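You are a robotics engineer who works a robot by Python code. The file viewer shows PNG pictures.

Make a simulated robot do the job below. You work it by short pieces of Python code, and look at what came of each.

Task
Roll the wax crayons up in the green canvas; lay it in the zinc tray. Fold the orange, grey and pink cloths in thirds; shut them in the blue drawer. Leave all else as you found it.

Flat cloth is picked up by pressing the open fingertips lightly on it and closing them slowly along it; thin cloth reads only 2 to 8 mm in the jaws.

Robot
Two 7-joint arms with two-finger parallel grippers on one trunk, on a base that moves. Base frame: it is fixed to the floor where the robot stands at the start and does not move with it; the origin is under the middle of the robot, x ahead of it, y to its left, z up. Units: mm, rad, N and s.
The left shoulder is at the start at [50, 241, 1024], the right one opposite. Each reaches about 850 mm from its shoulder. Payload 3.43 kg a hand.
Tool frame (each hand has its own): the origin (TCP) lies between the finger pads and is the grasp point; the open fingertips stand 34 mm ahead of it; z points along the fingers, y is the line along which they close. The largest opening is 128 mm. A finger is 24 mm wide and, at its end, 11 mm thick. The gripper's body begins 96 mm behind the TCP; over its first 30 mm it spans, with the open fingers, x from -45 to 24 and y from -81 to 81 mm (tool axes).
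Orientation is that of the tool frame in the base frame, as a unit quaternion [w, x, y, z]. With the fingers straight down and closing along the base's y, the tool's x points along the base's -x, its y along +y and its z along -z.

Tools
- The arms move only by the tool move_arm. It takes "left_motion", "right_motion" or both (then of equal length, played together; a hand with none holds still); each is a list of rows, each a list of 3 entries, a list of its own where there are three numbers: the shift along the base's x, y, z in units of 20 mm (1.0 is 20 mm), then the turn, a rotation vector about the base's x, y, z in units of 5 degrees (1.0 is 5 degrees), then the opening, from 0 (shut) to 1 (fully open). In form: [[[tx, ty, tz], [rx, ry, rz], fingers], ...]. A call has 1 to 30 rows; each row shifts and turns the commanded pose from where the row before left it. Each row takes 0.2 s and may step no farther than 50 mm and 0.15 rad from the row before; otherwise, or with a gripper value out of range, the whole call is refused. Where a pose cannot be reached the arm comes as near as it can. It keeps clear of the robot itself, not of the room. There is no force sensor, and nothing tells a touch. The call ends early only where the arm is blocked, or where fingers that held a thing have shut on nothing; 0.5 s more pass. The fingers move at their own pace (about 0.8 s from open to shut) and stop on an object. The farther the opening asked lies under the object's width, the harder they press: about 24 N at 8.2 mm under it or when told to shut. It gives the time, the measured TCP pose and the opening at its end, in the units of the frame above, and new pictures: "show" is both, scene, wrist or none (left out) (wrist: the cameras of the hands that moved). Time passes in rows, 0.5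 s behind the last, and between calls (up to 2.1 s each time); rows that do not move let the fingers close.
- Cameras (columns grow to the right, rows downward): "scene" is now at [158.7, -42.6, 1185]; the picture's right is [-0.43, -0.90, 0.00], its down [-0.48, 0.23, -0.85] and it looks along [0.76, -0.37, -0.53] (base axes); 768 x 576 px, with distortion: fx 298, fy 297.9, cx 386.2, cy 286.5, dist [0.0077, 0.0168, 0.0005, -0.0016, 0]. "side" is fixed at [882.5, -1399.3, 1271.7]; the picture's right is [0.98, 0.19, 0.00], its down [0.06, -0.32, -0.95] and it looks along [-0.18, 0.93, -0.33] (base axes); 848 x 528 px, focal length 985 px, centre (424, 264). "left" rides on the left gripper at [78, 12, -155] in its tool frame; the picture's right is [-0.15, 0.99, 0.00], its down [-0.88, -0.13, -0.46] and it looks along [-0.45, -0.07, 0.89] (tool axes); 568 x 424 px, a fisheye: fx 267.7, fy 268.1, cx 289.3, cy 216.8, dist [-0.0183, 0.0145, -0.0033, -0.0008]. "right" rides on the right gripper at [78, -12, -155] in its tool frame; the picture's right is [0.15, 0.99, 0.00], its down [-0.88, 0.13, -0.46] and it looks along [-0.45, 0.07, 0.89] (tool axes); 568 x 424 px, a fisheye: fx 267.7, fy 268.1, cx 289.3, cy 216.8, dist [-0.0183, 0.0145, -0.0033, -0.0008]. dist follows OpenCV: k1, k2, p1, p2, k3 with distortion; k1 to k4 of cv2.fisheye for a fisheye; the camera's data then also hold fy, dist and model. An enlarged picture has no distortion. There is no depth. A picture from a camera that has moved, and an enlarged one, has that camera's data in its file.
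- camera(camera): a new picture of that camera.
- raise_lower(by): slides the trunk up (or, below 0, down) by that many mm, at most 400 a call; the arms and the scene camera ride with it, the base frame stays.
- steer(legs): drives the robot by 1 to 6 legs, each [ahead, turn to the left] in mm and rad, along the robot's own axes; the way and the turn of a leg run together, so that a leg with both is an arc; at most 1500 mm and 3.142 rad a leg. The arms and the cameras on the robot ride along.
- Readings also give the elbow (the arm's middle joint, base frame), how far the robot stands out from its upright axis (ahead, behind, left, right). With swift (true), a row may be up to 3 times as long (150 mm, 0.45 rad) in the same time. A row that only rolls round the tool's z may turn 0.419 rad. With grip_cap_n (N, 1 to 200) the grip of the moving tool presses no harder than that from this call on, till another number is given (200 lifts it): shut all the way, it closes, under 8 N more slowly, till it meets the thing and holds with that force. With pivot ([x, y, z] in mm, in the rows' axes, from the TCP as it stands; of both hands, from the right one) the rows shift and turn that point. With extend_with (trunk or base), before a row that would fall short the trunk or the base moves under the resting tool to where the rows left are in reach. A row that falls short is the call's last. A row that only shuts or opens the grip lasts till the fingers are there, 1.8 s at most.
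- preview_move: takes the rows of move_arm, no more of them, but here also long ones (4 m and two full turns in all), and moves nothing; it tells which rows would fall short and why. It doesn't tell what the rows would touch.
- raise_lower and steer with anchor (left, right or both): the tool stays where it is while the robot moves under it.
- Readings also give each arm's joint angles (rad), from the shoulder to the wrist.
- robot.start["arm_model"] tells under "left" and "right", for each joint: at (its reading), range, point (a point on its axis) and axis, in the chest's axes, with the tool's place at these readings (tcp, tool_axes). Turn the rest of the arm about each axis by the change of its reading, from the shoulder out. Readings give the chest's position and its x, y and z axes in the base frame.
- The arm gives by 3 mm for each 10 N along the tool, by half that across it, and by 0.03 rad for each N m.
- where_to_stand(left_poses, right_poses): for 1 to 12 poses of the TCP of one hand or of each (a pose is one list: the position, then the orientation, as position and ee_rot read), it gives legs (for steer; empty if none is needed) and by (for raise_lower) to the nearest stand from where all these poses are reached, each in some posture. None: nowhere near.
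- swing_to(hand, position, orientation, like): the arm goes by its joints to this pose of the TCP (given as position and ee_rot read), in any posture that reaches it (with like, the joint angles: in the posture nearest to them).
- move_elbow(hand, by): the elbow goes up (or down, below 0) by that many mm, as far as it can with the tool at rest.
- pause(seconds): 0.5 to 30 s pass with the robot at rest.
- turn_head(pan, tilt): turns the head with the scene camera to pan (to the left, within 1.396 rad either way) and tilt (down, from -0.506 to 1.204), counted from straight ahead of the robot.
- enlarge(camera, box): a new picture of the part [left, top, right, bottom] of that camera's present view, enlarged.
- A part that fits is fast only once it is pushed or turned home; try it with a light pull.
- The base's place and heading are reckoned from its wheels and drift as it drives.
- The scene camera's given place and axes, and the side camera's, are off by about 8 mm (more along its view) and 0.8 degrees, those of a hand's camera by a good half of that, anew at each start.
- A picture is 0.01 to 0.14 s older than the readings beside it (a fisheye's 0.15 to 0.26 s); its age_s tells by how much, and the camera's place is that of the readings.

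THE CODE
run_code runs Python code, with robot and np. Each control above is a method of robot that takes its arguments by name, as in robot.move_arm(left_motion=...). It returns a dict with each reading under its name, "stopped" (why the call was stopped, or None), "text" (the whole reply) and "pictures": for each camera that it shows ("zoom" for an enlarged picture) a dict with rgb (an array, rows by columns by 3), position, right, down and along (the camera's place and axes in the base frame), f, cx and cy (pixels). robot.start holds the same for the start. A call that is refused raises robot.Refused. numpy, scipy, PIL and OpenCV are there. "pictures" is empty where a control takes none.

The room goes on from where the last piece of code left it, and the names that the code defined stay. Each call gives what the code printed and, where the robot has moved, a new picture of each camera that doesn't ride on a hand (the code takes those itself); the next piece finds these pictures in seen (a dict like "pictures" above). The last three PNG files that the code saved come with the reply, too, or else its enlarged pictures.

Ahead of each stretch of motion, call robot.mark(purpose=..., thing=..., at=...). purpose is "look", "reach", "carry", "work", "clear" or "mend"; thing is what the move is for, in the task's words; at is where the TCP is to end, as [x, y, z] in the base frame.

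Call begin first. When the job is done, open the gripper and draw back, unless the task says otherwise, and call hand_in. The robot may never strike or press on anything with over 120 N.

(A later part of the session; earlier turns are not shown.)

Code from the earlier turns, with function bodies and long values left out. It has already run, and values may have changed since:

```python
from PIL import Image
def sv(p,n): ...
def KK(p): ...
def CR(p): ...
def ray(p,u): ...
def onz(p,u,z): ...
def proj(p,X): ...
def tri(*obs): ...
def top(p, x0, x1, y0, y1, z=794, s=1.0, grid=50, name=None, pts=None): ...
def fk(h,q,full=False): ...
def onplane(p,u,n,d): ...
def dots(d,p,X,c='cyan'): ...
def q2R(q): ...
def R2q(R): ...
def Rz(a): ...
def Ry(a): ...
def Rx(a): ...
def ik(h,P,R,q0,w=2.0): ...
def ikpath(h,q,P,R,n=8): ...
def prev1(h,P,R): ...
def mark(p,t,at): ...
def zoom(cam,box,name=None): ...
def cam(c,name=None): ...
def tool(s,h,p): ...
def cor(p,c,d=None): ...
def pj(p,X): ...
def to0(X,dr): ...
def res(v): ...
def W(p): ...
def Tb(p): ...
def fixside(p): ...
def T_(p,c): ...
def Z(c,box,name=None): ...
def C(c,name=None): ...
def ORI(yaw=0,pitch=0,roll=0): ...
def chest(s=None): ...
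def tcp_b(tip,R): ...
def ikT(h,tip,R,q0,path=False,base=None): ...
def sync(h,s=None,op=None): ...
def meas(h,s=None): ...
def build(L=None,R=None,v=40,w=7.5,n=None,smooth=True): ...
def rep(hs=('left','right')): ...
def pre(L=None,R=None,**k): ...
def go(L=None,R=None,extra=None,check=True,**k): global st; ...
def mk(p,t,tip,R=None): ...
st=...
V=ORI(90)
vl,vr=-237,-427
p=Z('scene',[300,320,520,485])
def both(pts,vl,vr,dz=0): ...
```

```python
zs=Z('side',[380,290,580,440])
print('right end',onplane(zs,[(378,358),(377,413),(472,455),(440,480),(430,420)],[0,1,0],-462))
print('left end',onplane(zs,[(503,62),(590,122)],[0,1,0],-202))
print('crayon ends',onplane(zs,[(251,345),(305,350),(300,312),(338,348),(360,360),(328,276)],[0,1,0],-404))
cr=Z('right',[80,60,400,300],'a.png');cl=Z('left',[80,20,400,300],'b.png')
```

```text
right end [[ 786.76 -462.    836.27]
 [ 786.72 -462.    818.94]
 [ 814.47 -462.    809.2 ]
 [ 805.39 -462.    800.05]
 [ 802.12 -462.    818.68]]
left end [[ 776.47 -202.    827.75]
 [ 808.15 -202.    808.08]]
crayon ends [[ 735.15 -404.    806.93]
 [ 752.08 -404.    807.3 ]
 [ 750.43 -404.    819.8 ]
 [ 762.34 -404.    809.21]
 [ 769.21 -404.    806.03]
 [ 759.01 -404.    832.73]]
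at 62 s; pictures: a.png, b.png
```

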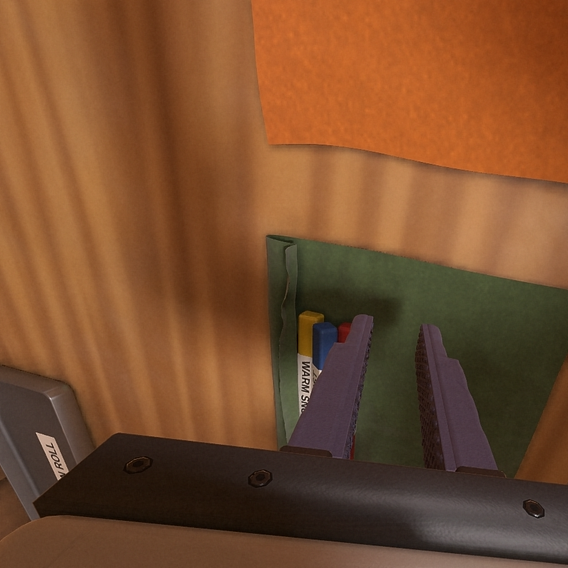

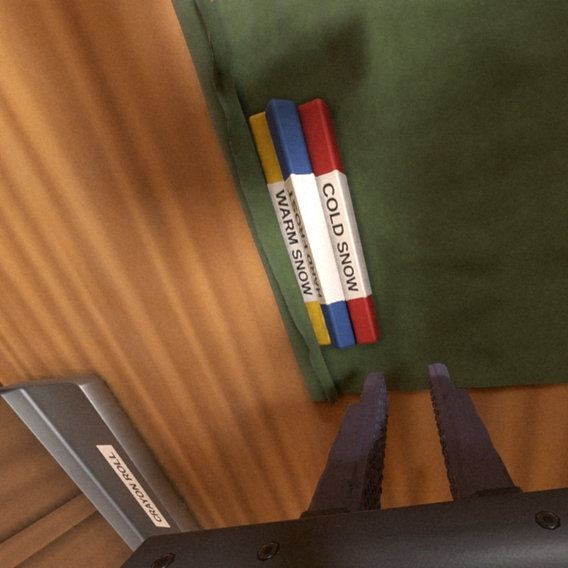

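```python
mk('mend','green canvas',[786,-430,822],V)
go(L=[([770,-232,858],V,26),([782,-232,842],V,26),([782,-232,821],V,24),(None,None,0)],
   R=[([774,-430,858],V,26),([787,-430,842],V,26),([787,-430,822.5],V,24),(None,None,0)],n=[3,2,2,2])
Z('side',[400,290,600,440],'a.png');Z('right',[170,80,400,290],'b.png');Z('left',[170,40,400,290],'c.png');
```

```text
9 rows: every row is in reach
left tip [ 781.67 -232.56  821.1 ] err [-0.33 -0.56  0.1 ] ang 0.4 open 1.7 q [ 1.81  0.3  -2.09  1.59 -1.33  1.13 -0.4 ]
right tip [ 786.96 -429.75  822.2 ] err [-0.04  0.25 -0.3 ] ang 0.3 open 1.7 q [ 1.6   0.52 -1.81  1.64  1.59 -1.34 -0.47]
at 64 s; pictures: scene, side, a.png, b.png, c.png
```

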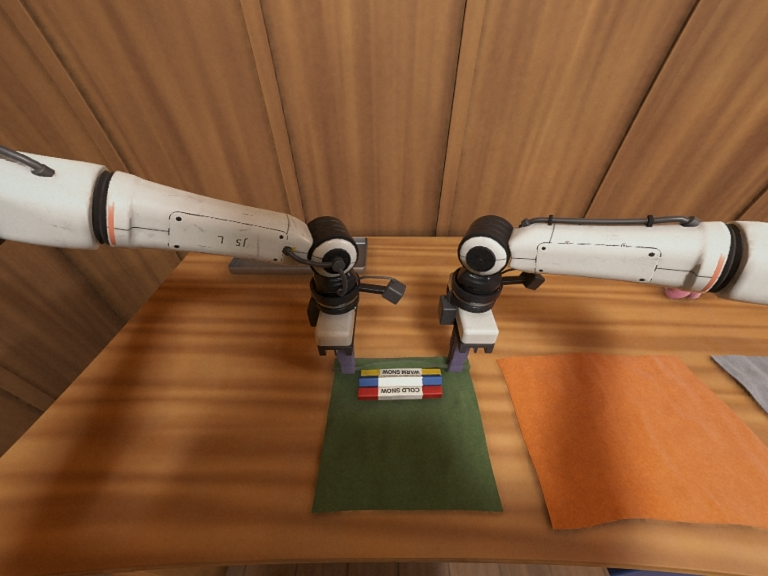

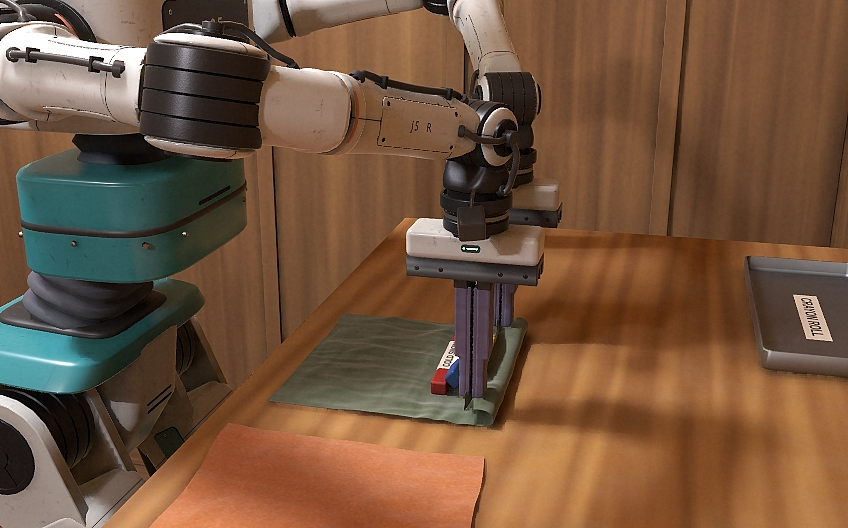

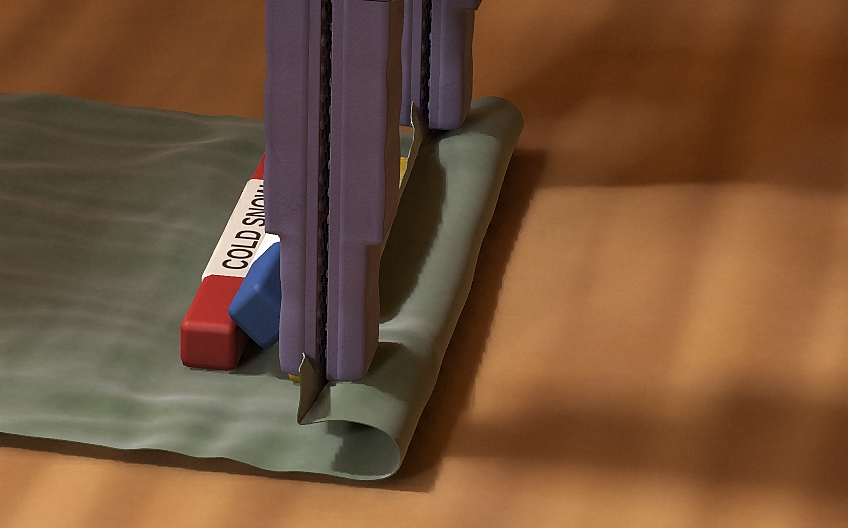

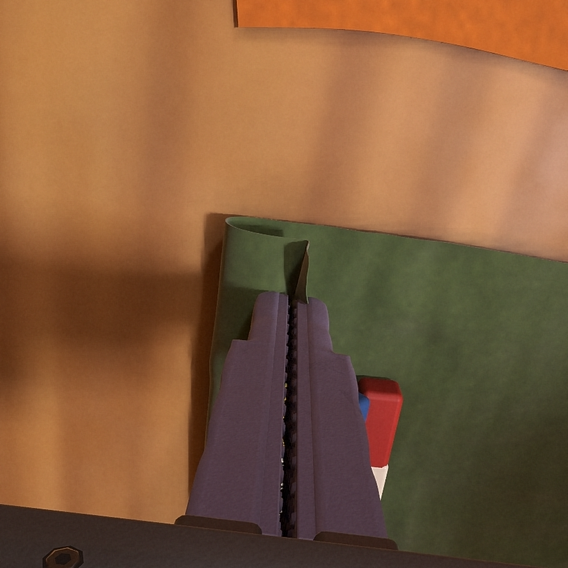

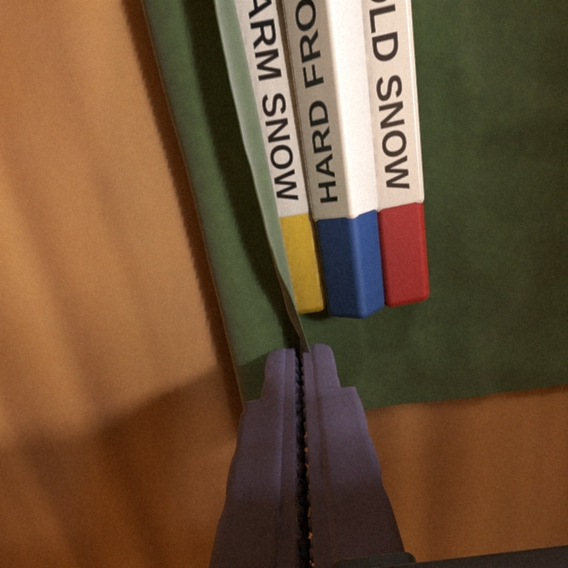

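```python
def both(pts,vl,vr,dz=0,du=0):
    return dict(L=[([u+du,vl,z],ORI(90,p),o) for u,z,p,o in pts],R=[([u,vr,z+dz],ORI(90,p),o) for u,z,p,o in pts])
mk('work','green canvas',[724,-430,813],ORI(90,33))
go(**both([(780,848,6,0),(753,849,18,0),(732,831,28,0),(724,813,33,0)],-232,-430,dz=1,du=-2),n=[2,2,3,3])
Z('side',[370,290,570,440],'a.png');Z('right',[170,80,400,290],'b.png');Z('left',[170,20,400,290],'c.png');
```

```text
10 rows: every row is in reach
left tip [ 721.71 -232.22  813.23] err [-0.29 -0.22  0.23] ang 0.2 open 1.7 q [ 1.9   0.18 -2.3   2.27 -2.3   1.19  0.76]
right tip [ 723.84 -429.67  813.97] err [-0.16  0.33 -0.03] ang 0.4 open 1.7 q [ 1.58  0.61 -2.05  2.36  0.66 -1.41  0.37]
at 67 s; pictures: scene, side, a.png, b.png, c.png
```

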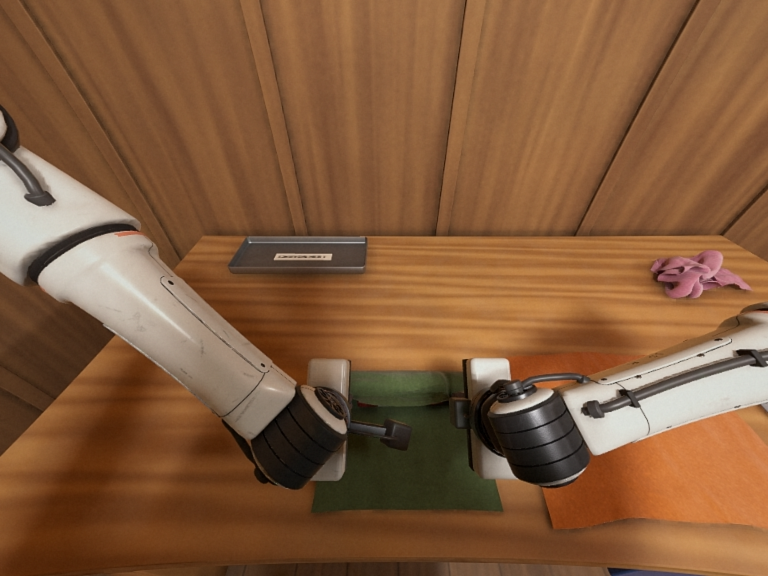

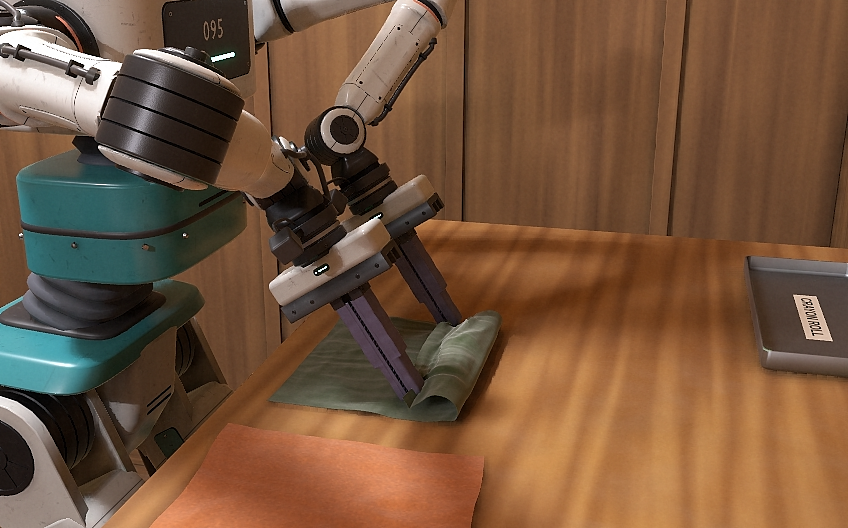

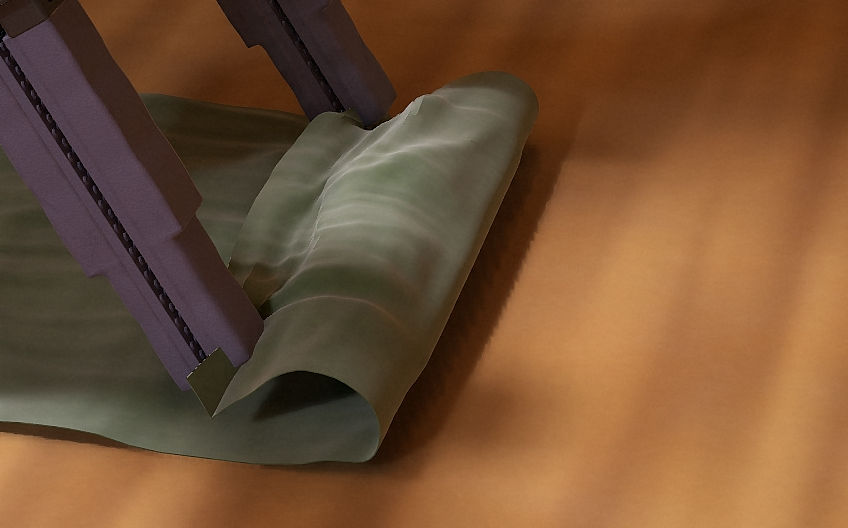

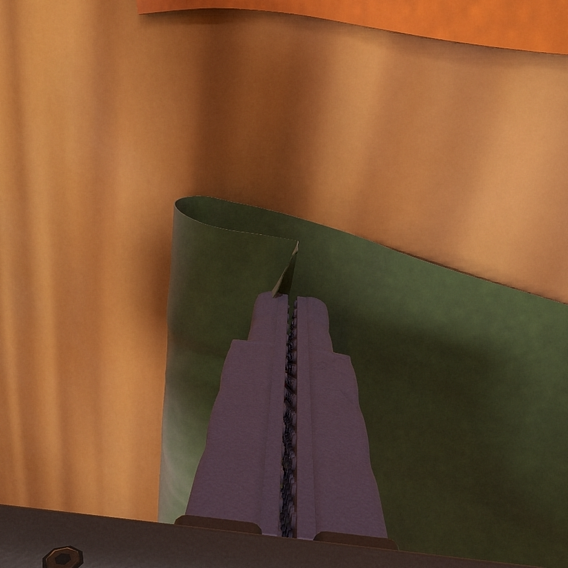

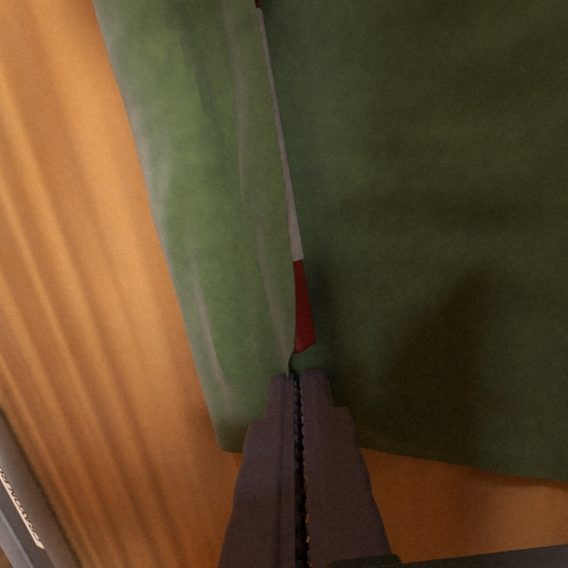

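```python
cl=Z('left',[170,20,400,290])
print('red bottom',onz(cl,[(316,338),(303,259),(262,10)],800.5))
zs=Z('side',[370,290,570,440])
print('right end',onplane(zs,[(212,416),(300,371),(380,415),(372,460)],[0,1,0],-462))
p=Z('scene',[330,340,480,452],'a.png');top(p,660,860,-480,-180,z=815,s=3,grid=20,name='b.png');
Z('side',[400,310,520,430],'c.png');
```

```text
red bottom [[ 718.22 -253.52  800.5 ]
 [ 719.35 -286.41  800.5 ]
 [ 722.05 -364.17  800.5 ]]
right end [[ 727.47 -462.    810.46]
 [ 753.71 -462.    828.12]
 [ 777.33 -462.    817.11]
 [ 775.14 -462.    802.46]]
at 67 s; pictures: a.png, b.png, c.png
```

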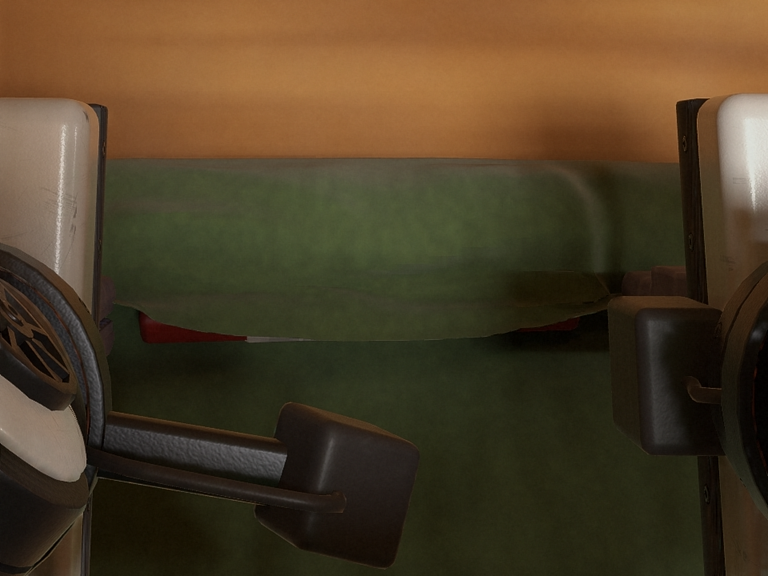

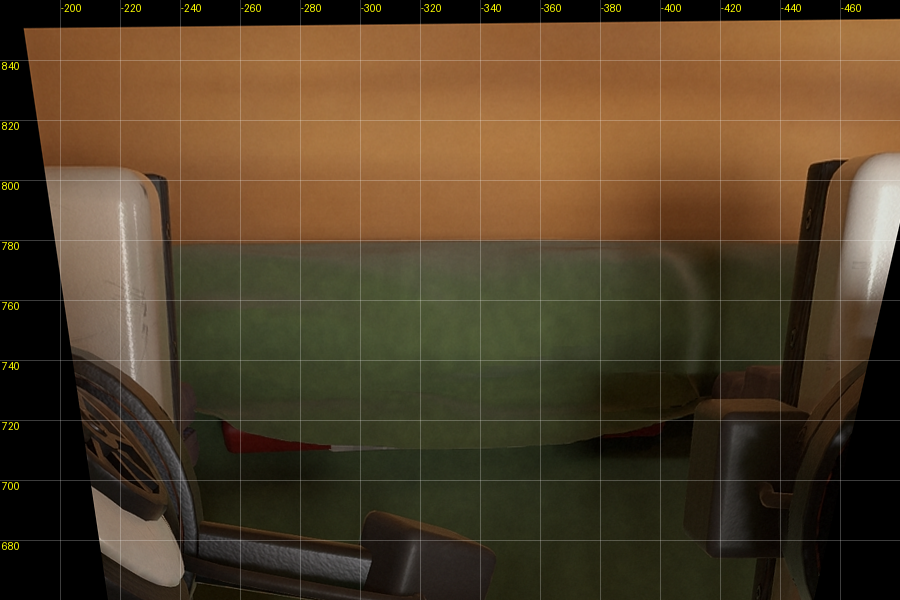

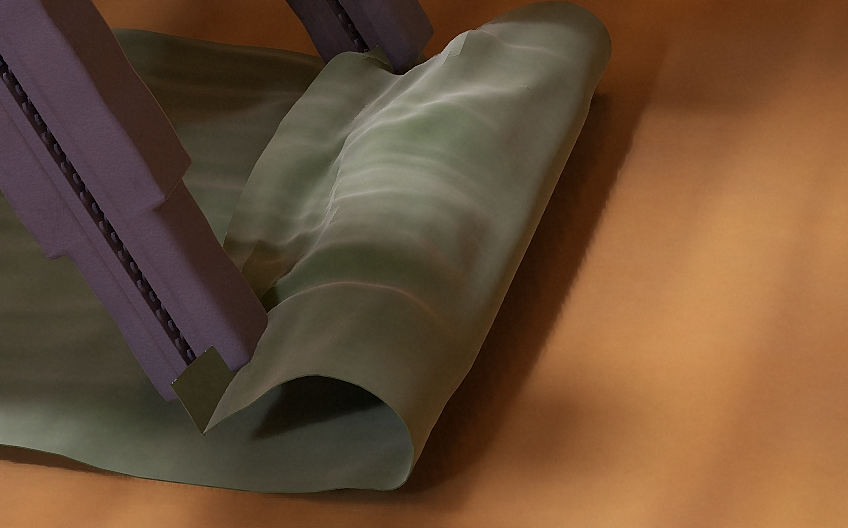

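```python
zs=Z('side',[400,310,520,430])
print(onplane(zs,[(272,305),(310,287),(350,283),(385,292),(415,310),(440,337)],[0,1,0],-404))
print(onplane(zs,[(415,66),(463,32),(520,28),(560,40)],[0,1,0],-254))
def bright(p,n,g=0.5):
    Image.fromarray((255*(p['rgb']/255.)**g).astype(np.uint8)).save(n)
bright(Z('side',[400,350,490,430]),'a.png',0.55)
bright(Z('left',[200,100,380,280]),'b.png',0.6)
```

```text
[[ 729.16 -404.    816.49]
 [ 738.68 -404.    822.42]
 [ 748.66 -404.    824.65]
 [ 757.37 -404.    823.27]
 [ 764.84 -404.    819.37]
 [ 771.11 -404.    812.94]]
[[ 731.37 -254.    820.33]
 [ 744.7  -254.    831.71]
 [ 760.53 -254.    834.46]
 [ 771.66 -254.    832.05]]
at 67 s; pictures: a.png, b.png
```

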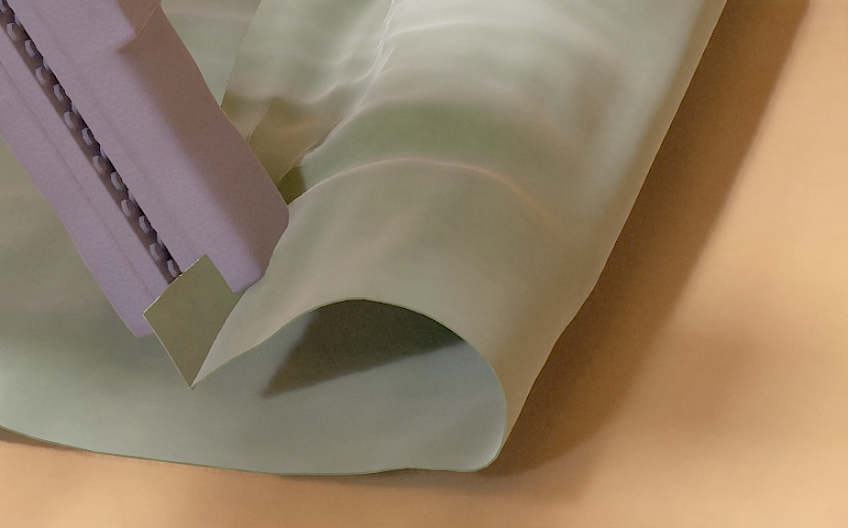

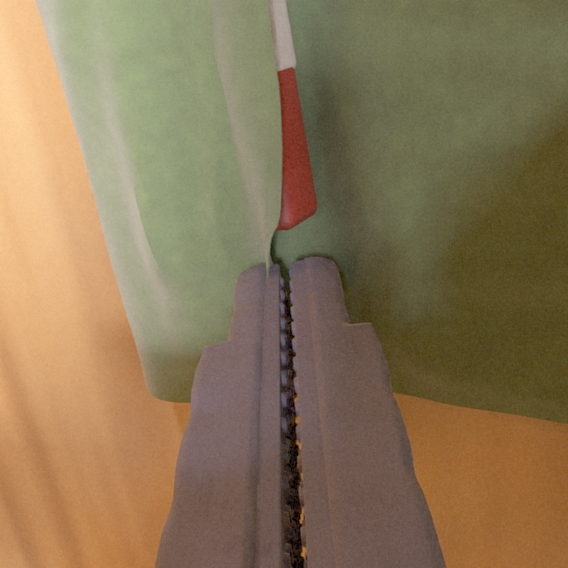

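```python
mk('mend','green canvas',[835,-430,822],ORI(90,-12))
go(**both([(733,835,26,0),(770,856,10,0),(812,848,-5,0),(834,822,-12,0)],-232,-430,dz=1,du=0),n=[2,3,3,3])
mk('mend','wax crayons',[790,-440,865],V)
go(R=[(None,None,22),([825,-432,858],ORI(90,-6),26),([745,-400,865],V,26)],n=[1,2,3])
zs=Z('side',[380,300,540,420],'a.png');cr=Z('right',[120,40,440,300],'b.png');Z('scene',[330,320,480,432],'c.png');
```

```text
11 rows: every row is in reach
left tip [ 833.56 -232.24  822.13] err [-0.44 -0.24  0.13] ang 0.2 open 1.7 q [ 1.67  0.12 -2.06  0.97 -1.06  1.4  -0.83]
right tip [ 832.95 -429.94  823.13] err [-1.05  0.06  0.13] ang 0.3 open 1.7 q [ 1.56  0.3  -1.8   1.07  1.81 -1.51 -0.83]
6 rows: every row is in reach
right tip [ 744.69 -399.98  865.8 ] err [-0.31  0.02  0.8 ] ang 0.3 open 25.7 q [ 1.73  0.5  -1.81  1.8   1.67 -1.38 -0.3 ]
at 72 s; pictures: scene, side, a.png, b.png, c.png
```

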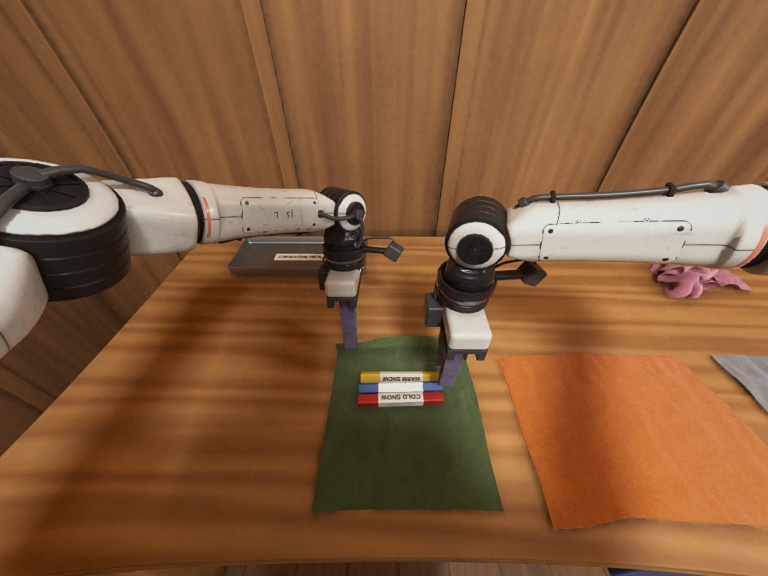

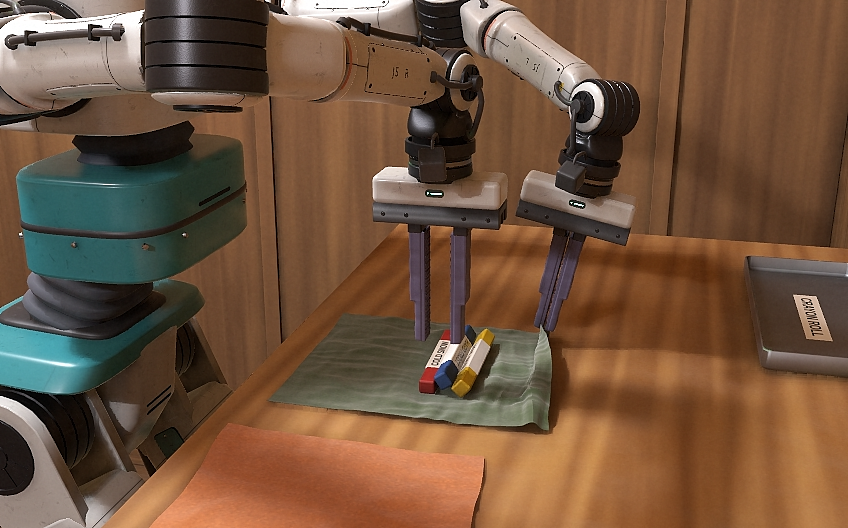

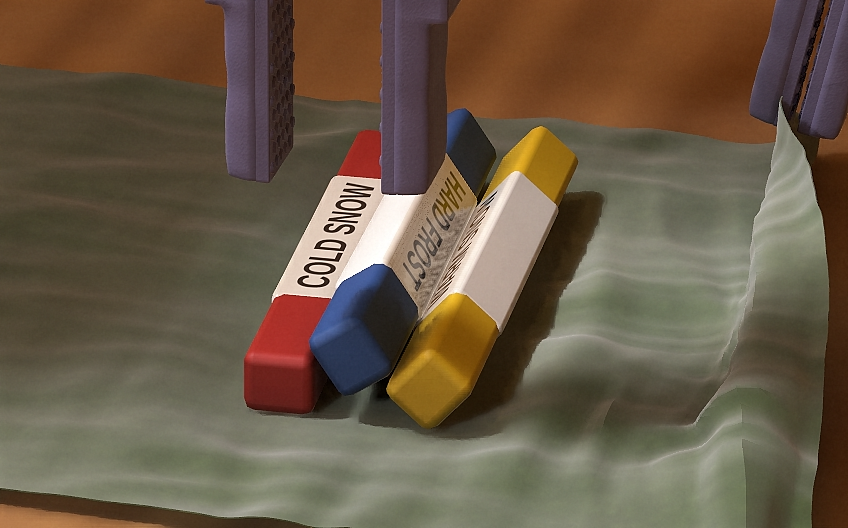

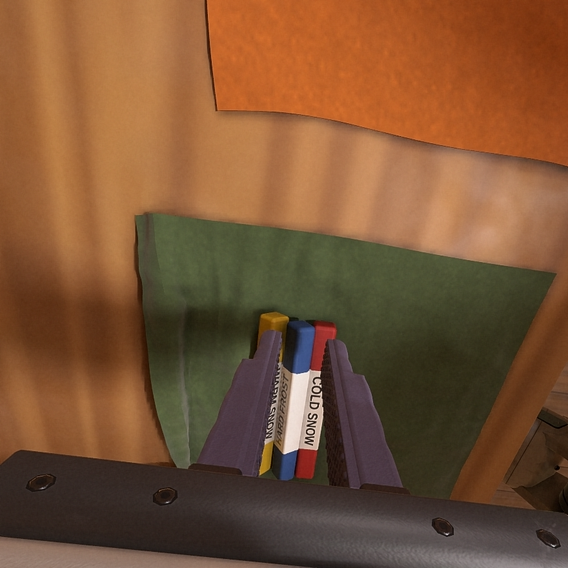

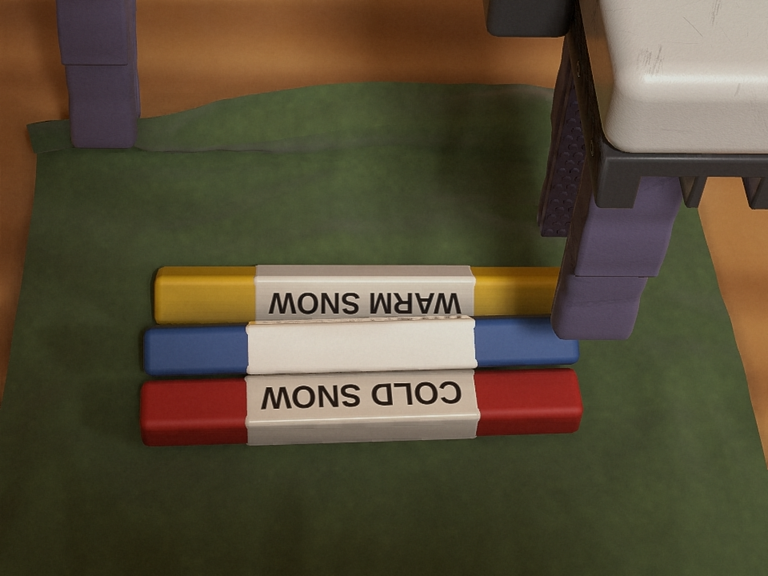

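```python
print(onplane(zs,[(245,385),(313,385),(310,345),(350,395),(388,375),(387,391),(430,428),(470,385),(428,348)],[0,1,0],-404))
V1=ORI(90.8)
mk('mend','wax crayons',[749,-345,804],V1)
go(R=[([748,-350,845],V1,68),([748,-345,803.5],V1,66),([749,-345,806],V1,30)],n=[3,3,7],extra=dict(grip_cap_n=9),smooth=False)
zs=Z('side',[380,300,540,420],'a.png');cr=Z('right',[170,40,400,290],'b.png');
```

```text
[[ 722.33 -404.    805.99]
 [ 739.49 -404.    808.06]
 [ 738.7  -404.    818.68]
 [ 748.77 -404.    806.49]
 [ 758.21 -404.    812.99]
 [ 758.   -404.    808.68]
 [ 768.79 -404.    800.08]
 [ 778.52 -404.    812.76]
 [ 768.03 -404.    821.34]]
13 rows: every row is in reach
right tip [ 747.96 -344.93  805.9 ] err [-1.04  0.07 -0.1 ] ang 0.3 open 49.5 q [ 1.61  0.3  -1.86  1.64  1.59 -1.29 -0.26]
at 91 s; pictures: scene, side, a.png, b.png
```

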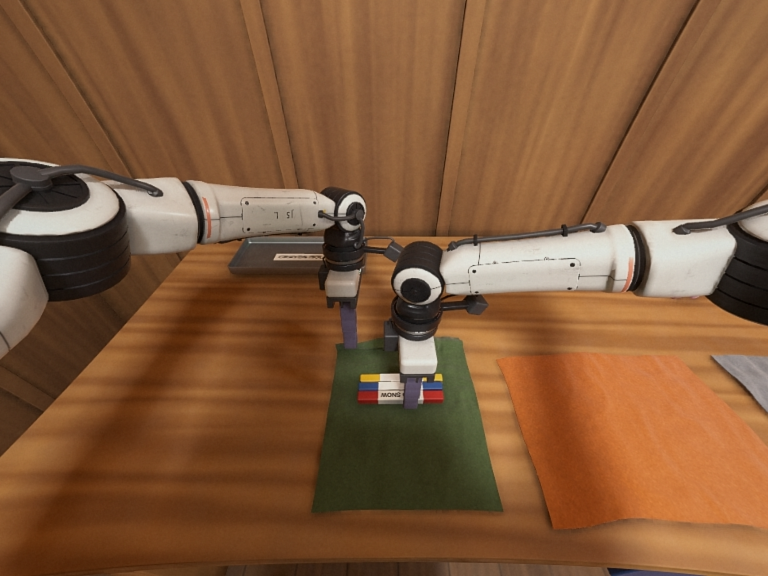

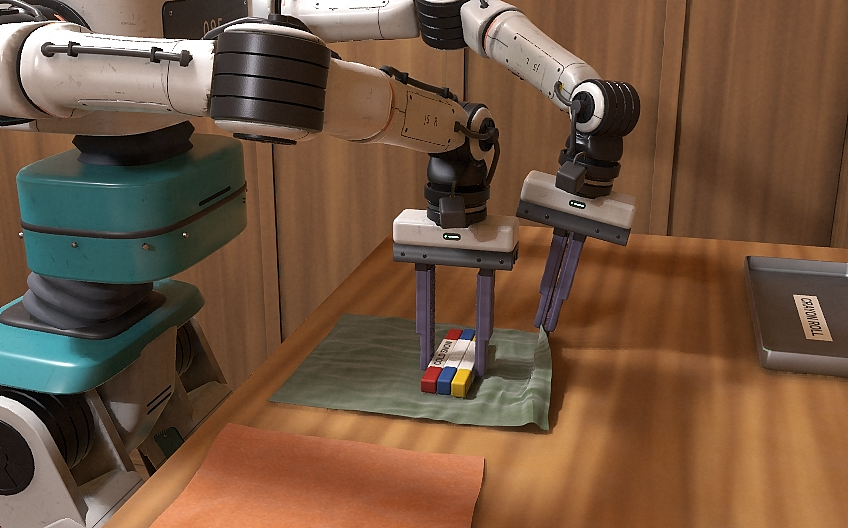

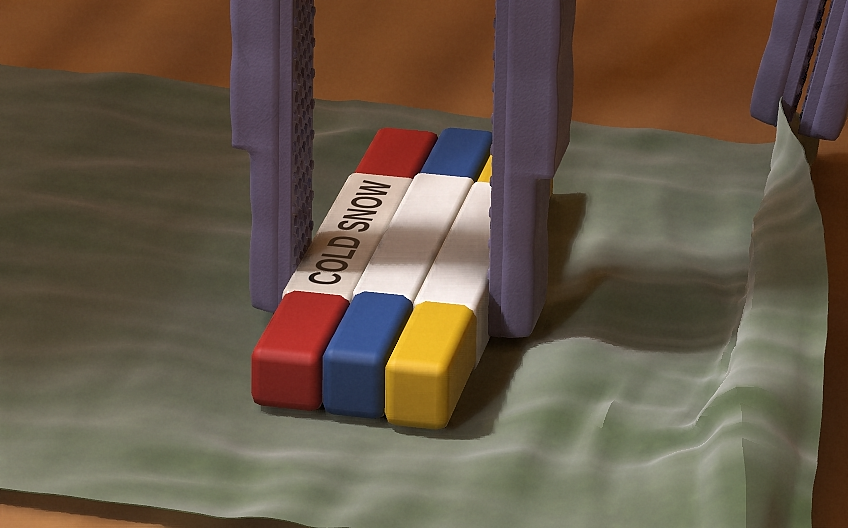

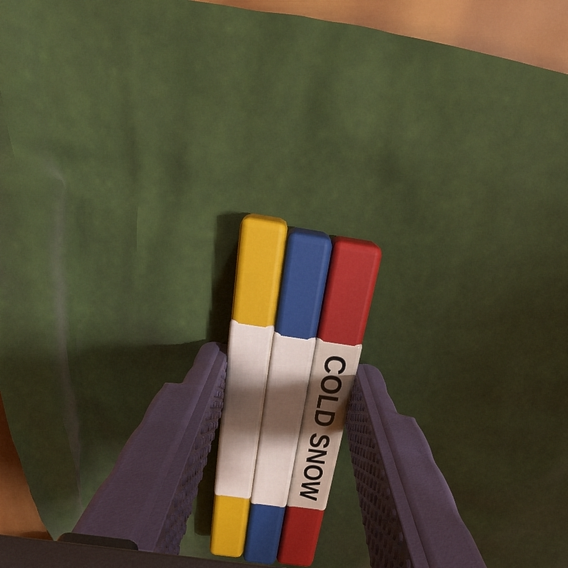

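```python
mk('mend','wax crayons',[759,-345,806],V1)
go(R=[([750,-345,810],V1,None),([758,-345,810],V1,None),([759,-345,805],V1,None),(None,None,58),([757,-340,826],V1,50),([725,-331,826],V1,26)],n=[1,1,1,1,2,2],smooth=False)
zs=Z('side',[380,300,540,420],'a.png');cr=Z('right',[170,40,400,290],'b.png');
```

```text
8 rows: every row is in reach
right tip [ 724.11 -330.74  826.2 ] err [-0.89  0.26  0.2 ] ang 0.2 open 40.5 q [ 1.65  0.29 -1.84  1.73  1.61 -1.31 -0.16]
at 94 s; pictures: scene, side, a.png, b.png
```

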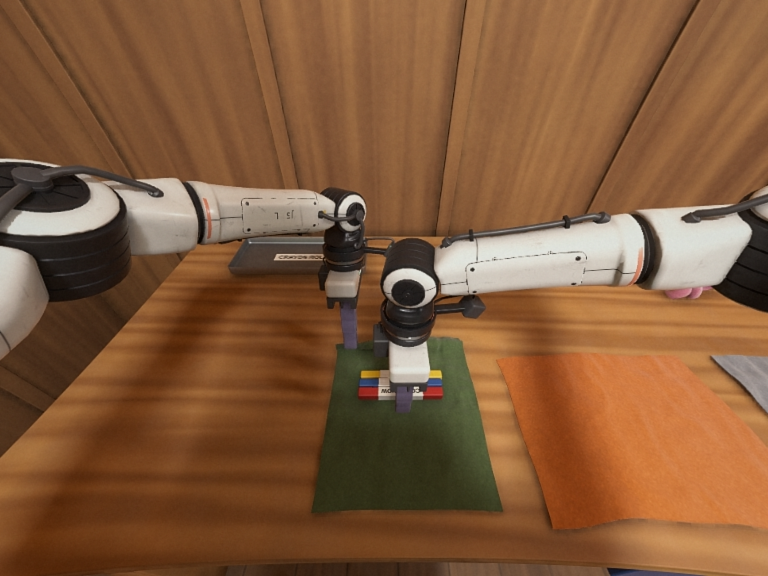

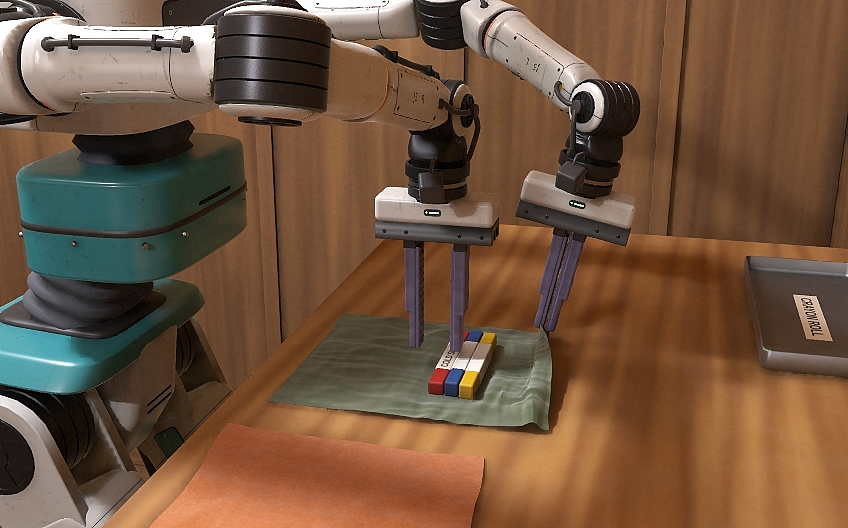

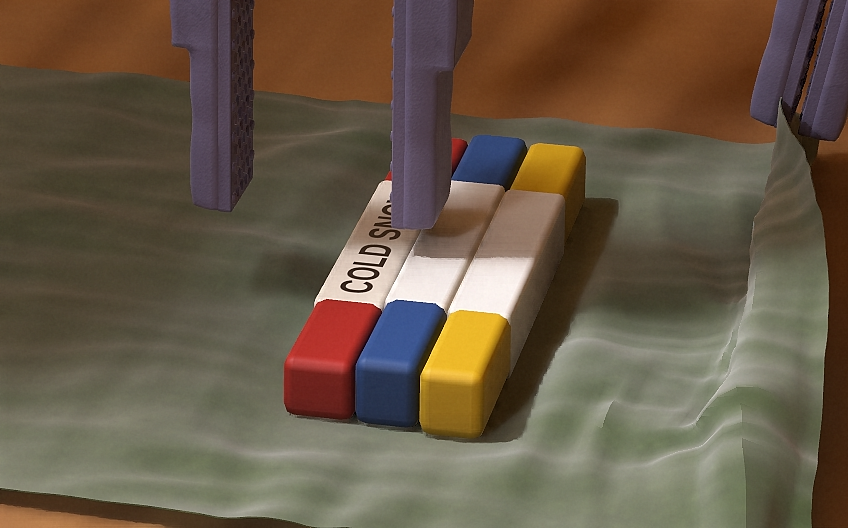

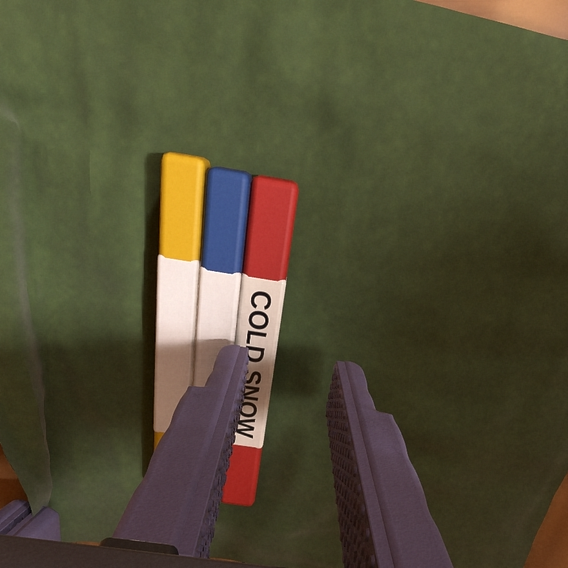

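```python
print('R',onz(cr,[(276,177),(240,505),(298,183),(253,175)],816.5))
print('B,Y',onz(cr,[(229,169),(185,154),(203,420),(172,420)],818.5))
r=robot.camera(camera='right');print(r['text'])
```

```text
R [[ 741.83 -404.72  816.5 ]
 [ 738.34 -257.52  816.5 ]
 [ 733.69 -404.09  816.5 ]
 [ 750.07 -404.01  816.5 ]]
B,Y [[ 758.53 -404.57  818.5 ]
 [ 774.2  -406.72  818.5 ]
 [ 759.86 -303.03  818.5 ]
 [ 773.55 -300.74  818.5 ]]
taken
at 94 s; pictures: none, as the robot has not moved
```

```python
mk('mend','wax crayons',[697,-331,816.5],V1)
go(R=[([714.5,-331,823],V1,40),([714.5,-331,816.3],V1,40),([697,-331,816.3],V1,40),([700,-331,823],V1,40),([714.5,-331,823],V1,40)],n=[2,2,3,1,1],extra=dict(grip_cap_n=200),smooth=False)
zs=Z('side',[380,300,540,420],'a.png');cr=Z('right',[170,40,400,290],'b.png');
```

```text
9 rows: every row is in reach
right tip [ 713.28 -330.56  823.3 ] err [-1.22  0.44  0.3 ] ang 0.2 open 40.5 q [ 1.64  0.29 -1.84  1.77  1.59 -1.31 -0.13]
at 97 s; pictures: scene, side, a.png, b.png
```

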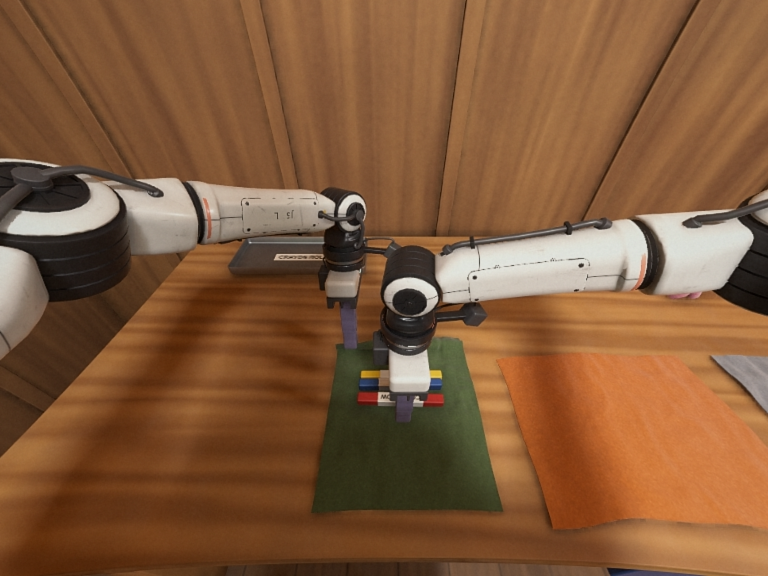

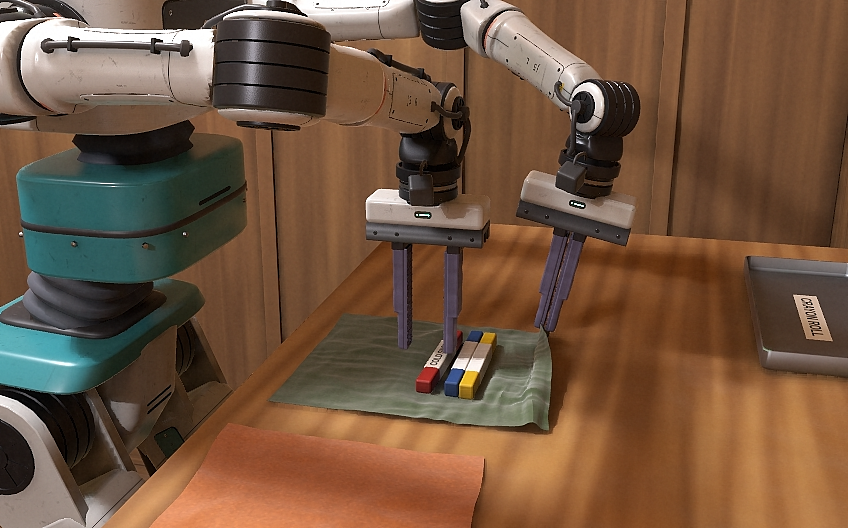

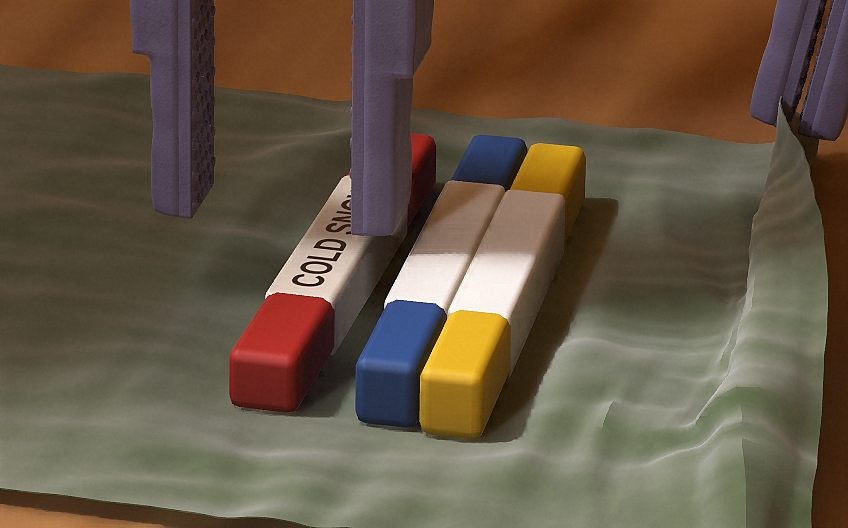

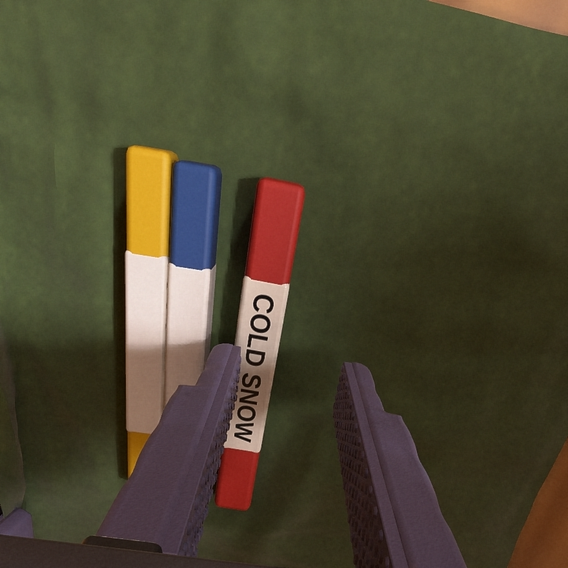

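```python
e=onz(cr,[(282,180),(233,509)],816.5);print(e)
mk('mend','wax crayons',[765.5,-331,823.5],V1)
go(R=[([722.8,-331,823],V1,30),([722.8,-331,805.5],V1,30),([726,-331,805.5],V1,20),(None,None,0)],n=[2,2,1,1],smooth=False,extra=dict(grip_cap_n=12))
assert 14<st['right_opening']<20
go(R=[([727,-331,830],V1,None),([764,-331,831],V1,None),([766.5,-331,823.5],V1,None)],n=[2,2,2])
zs=Z('side',[400,300,560,420],'a.png');cr=Z('right',[170,40,400,290],'b.png');
```

```text
[[ 728.56 -404.03  816.5 ]
 [ 730.55 -256.79  816.5 ]]
6 rows: every row is in reach
right tip [ 725.32 -330.76  805.5 ] err [-0.68  0.24  0.  ] ang 0.2 open 15.3 q [ 1.61  0.28 -1.86  1.71  1.57 -1.28 -0.16]
6 rows: every row is in reach
right tip [ 765.81 -330.78  824.  ] err [-0.69  0.22  0.5 ] ang 0.2 open 15.3 q [ 1.63  0.25 -1.84  1.55  1.64 -1.32 -0.3 ]
at 100 s; pictures: scene, side, a.png, b.png
```

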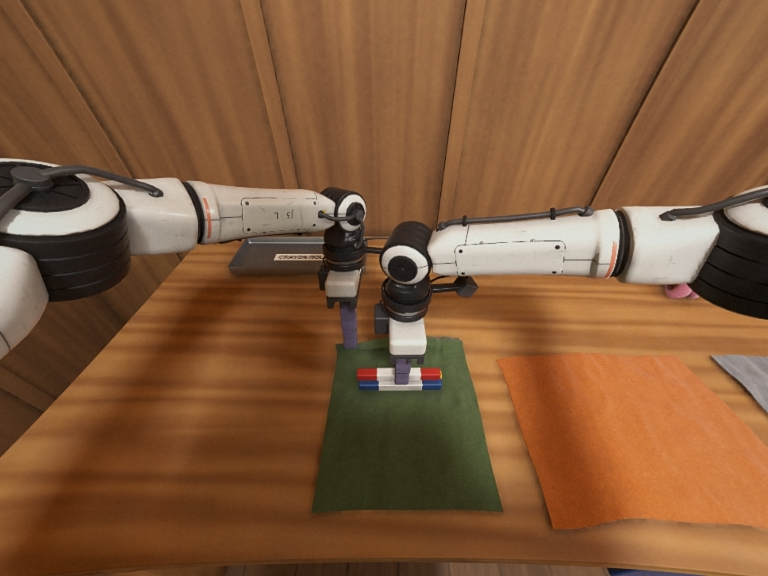

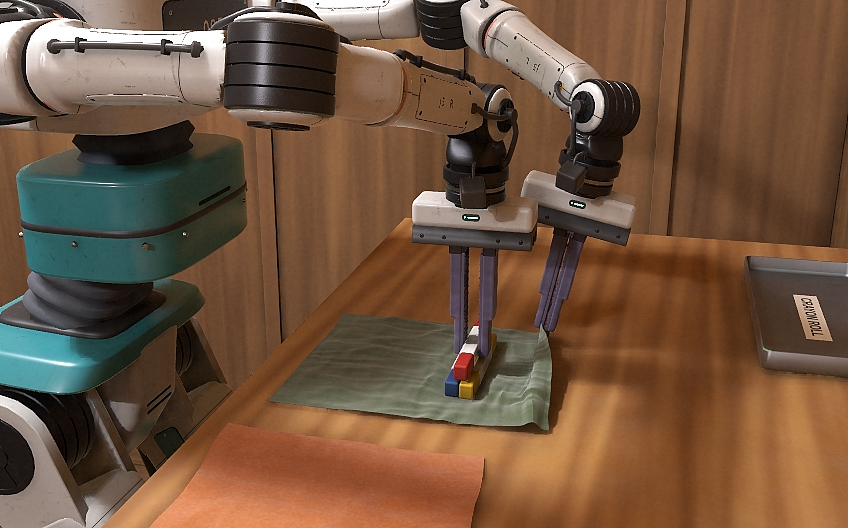

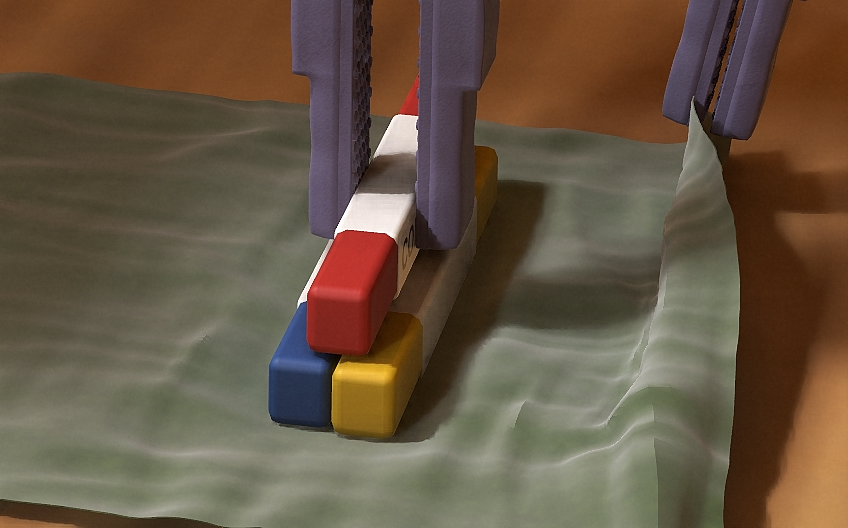

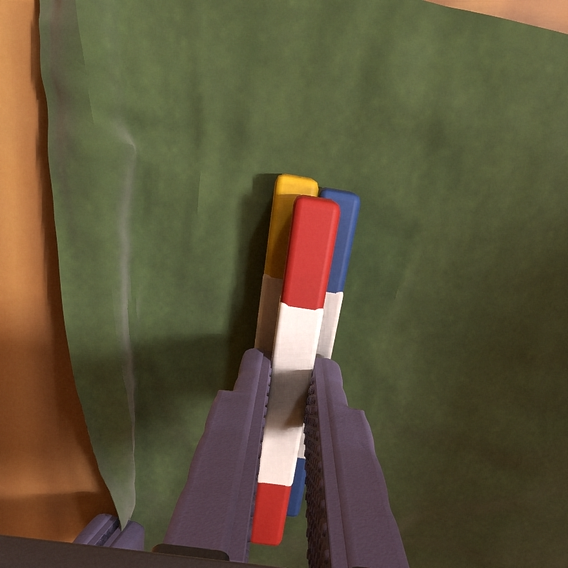

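```python
mk('reach','green canvas',[850,-430,850],ORI(90,-8))
go(R=[(None,None,28),([767,-333,858],V,30),([800,-425,858],V,30),([852,-430,848],ORI(90,-8),30)],n=[1,2,3,2],extra=dict(grip_cap_n=200))
zs=Z('side',[480,320,600,450],'a.png');cr=Z('right',[170,60,400,290],'b.png');
```

```text
8 rows: every row is in reach
right tip [ 850.7  -429.57  848.33] err [-1.3   0.43  0.33] ang 0.3 open 28.2 q [ 1.61  0.31 -1.78  1.09  1.8  -1.51 -0.82]
at 103 s; pictures: scene, side, a.png, b.png
```

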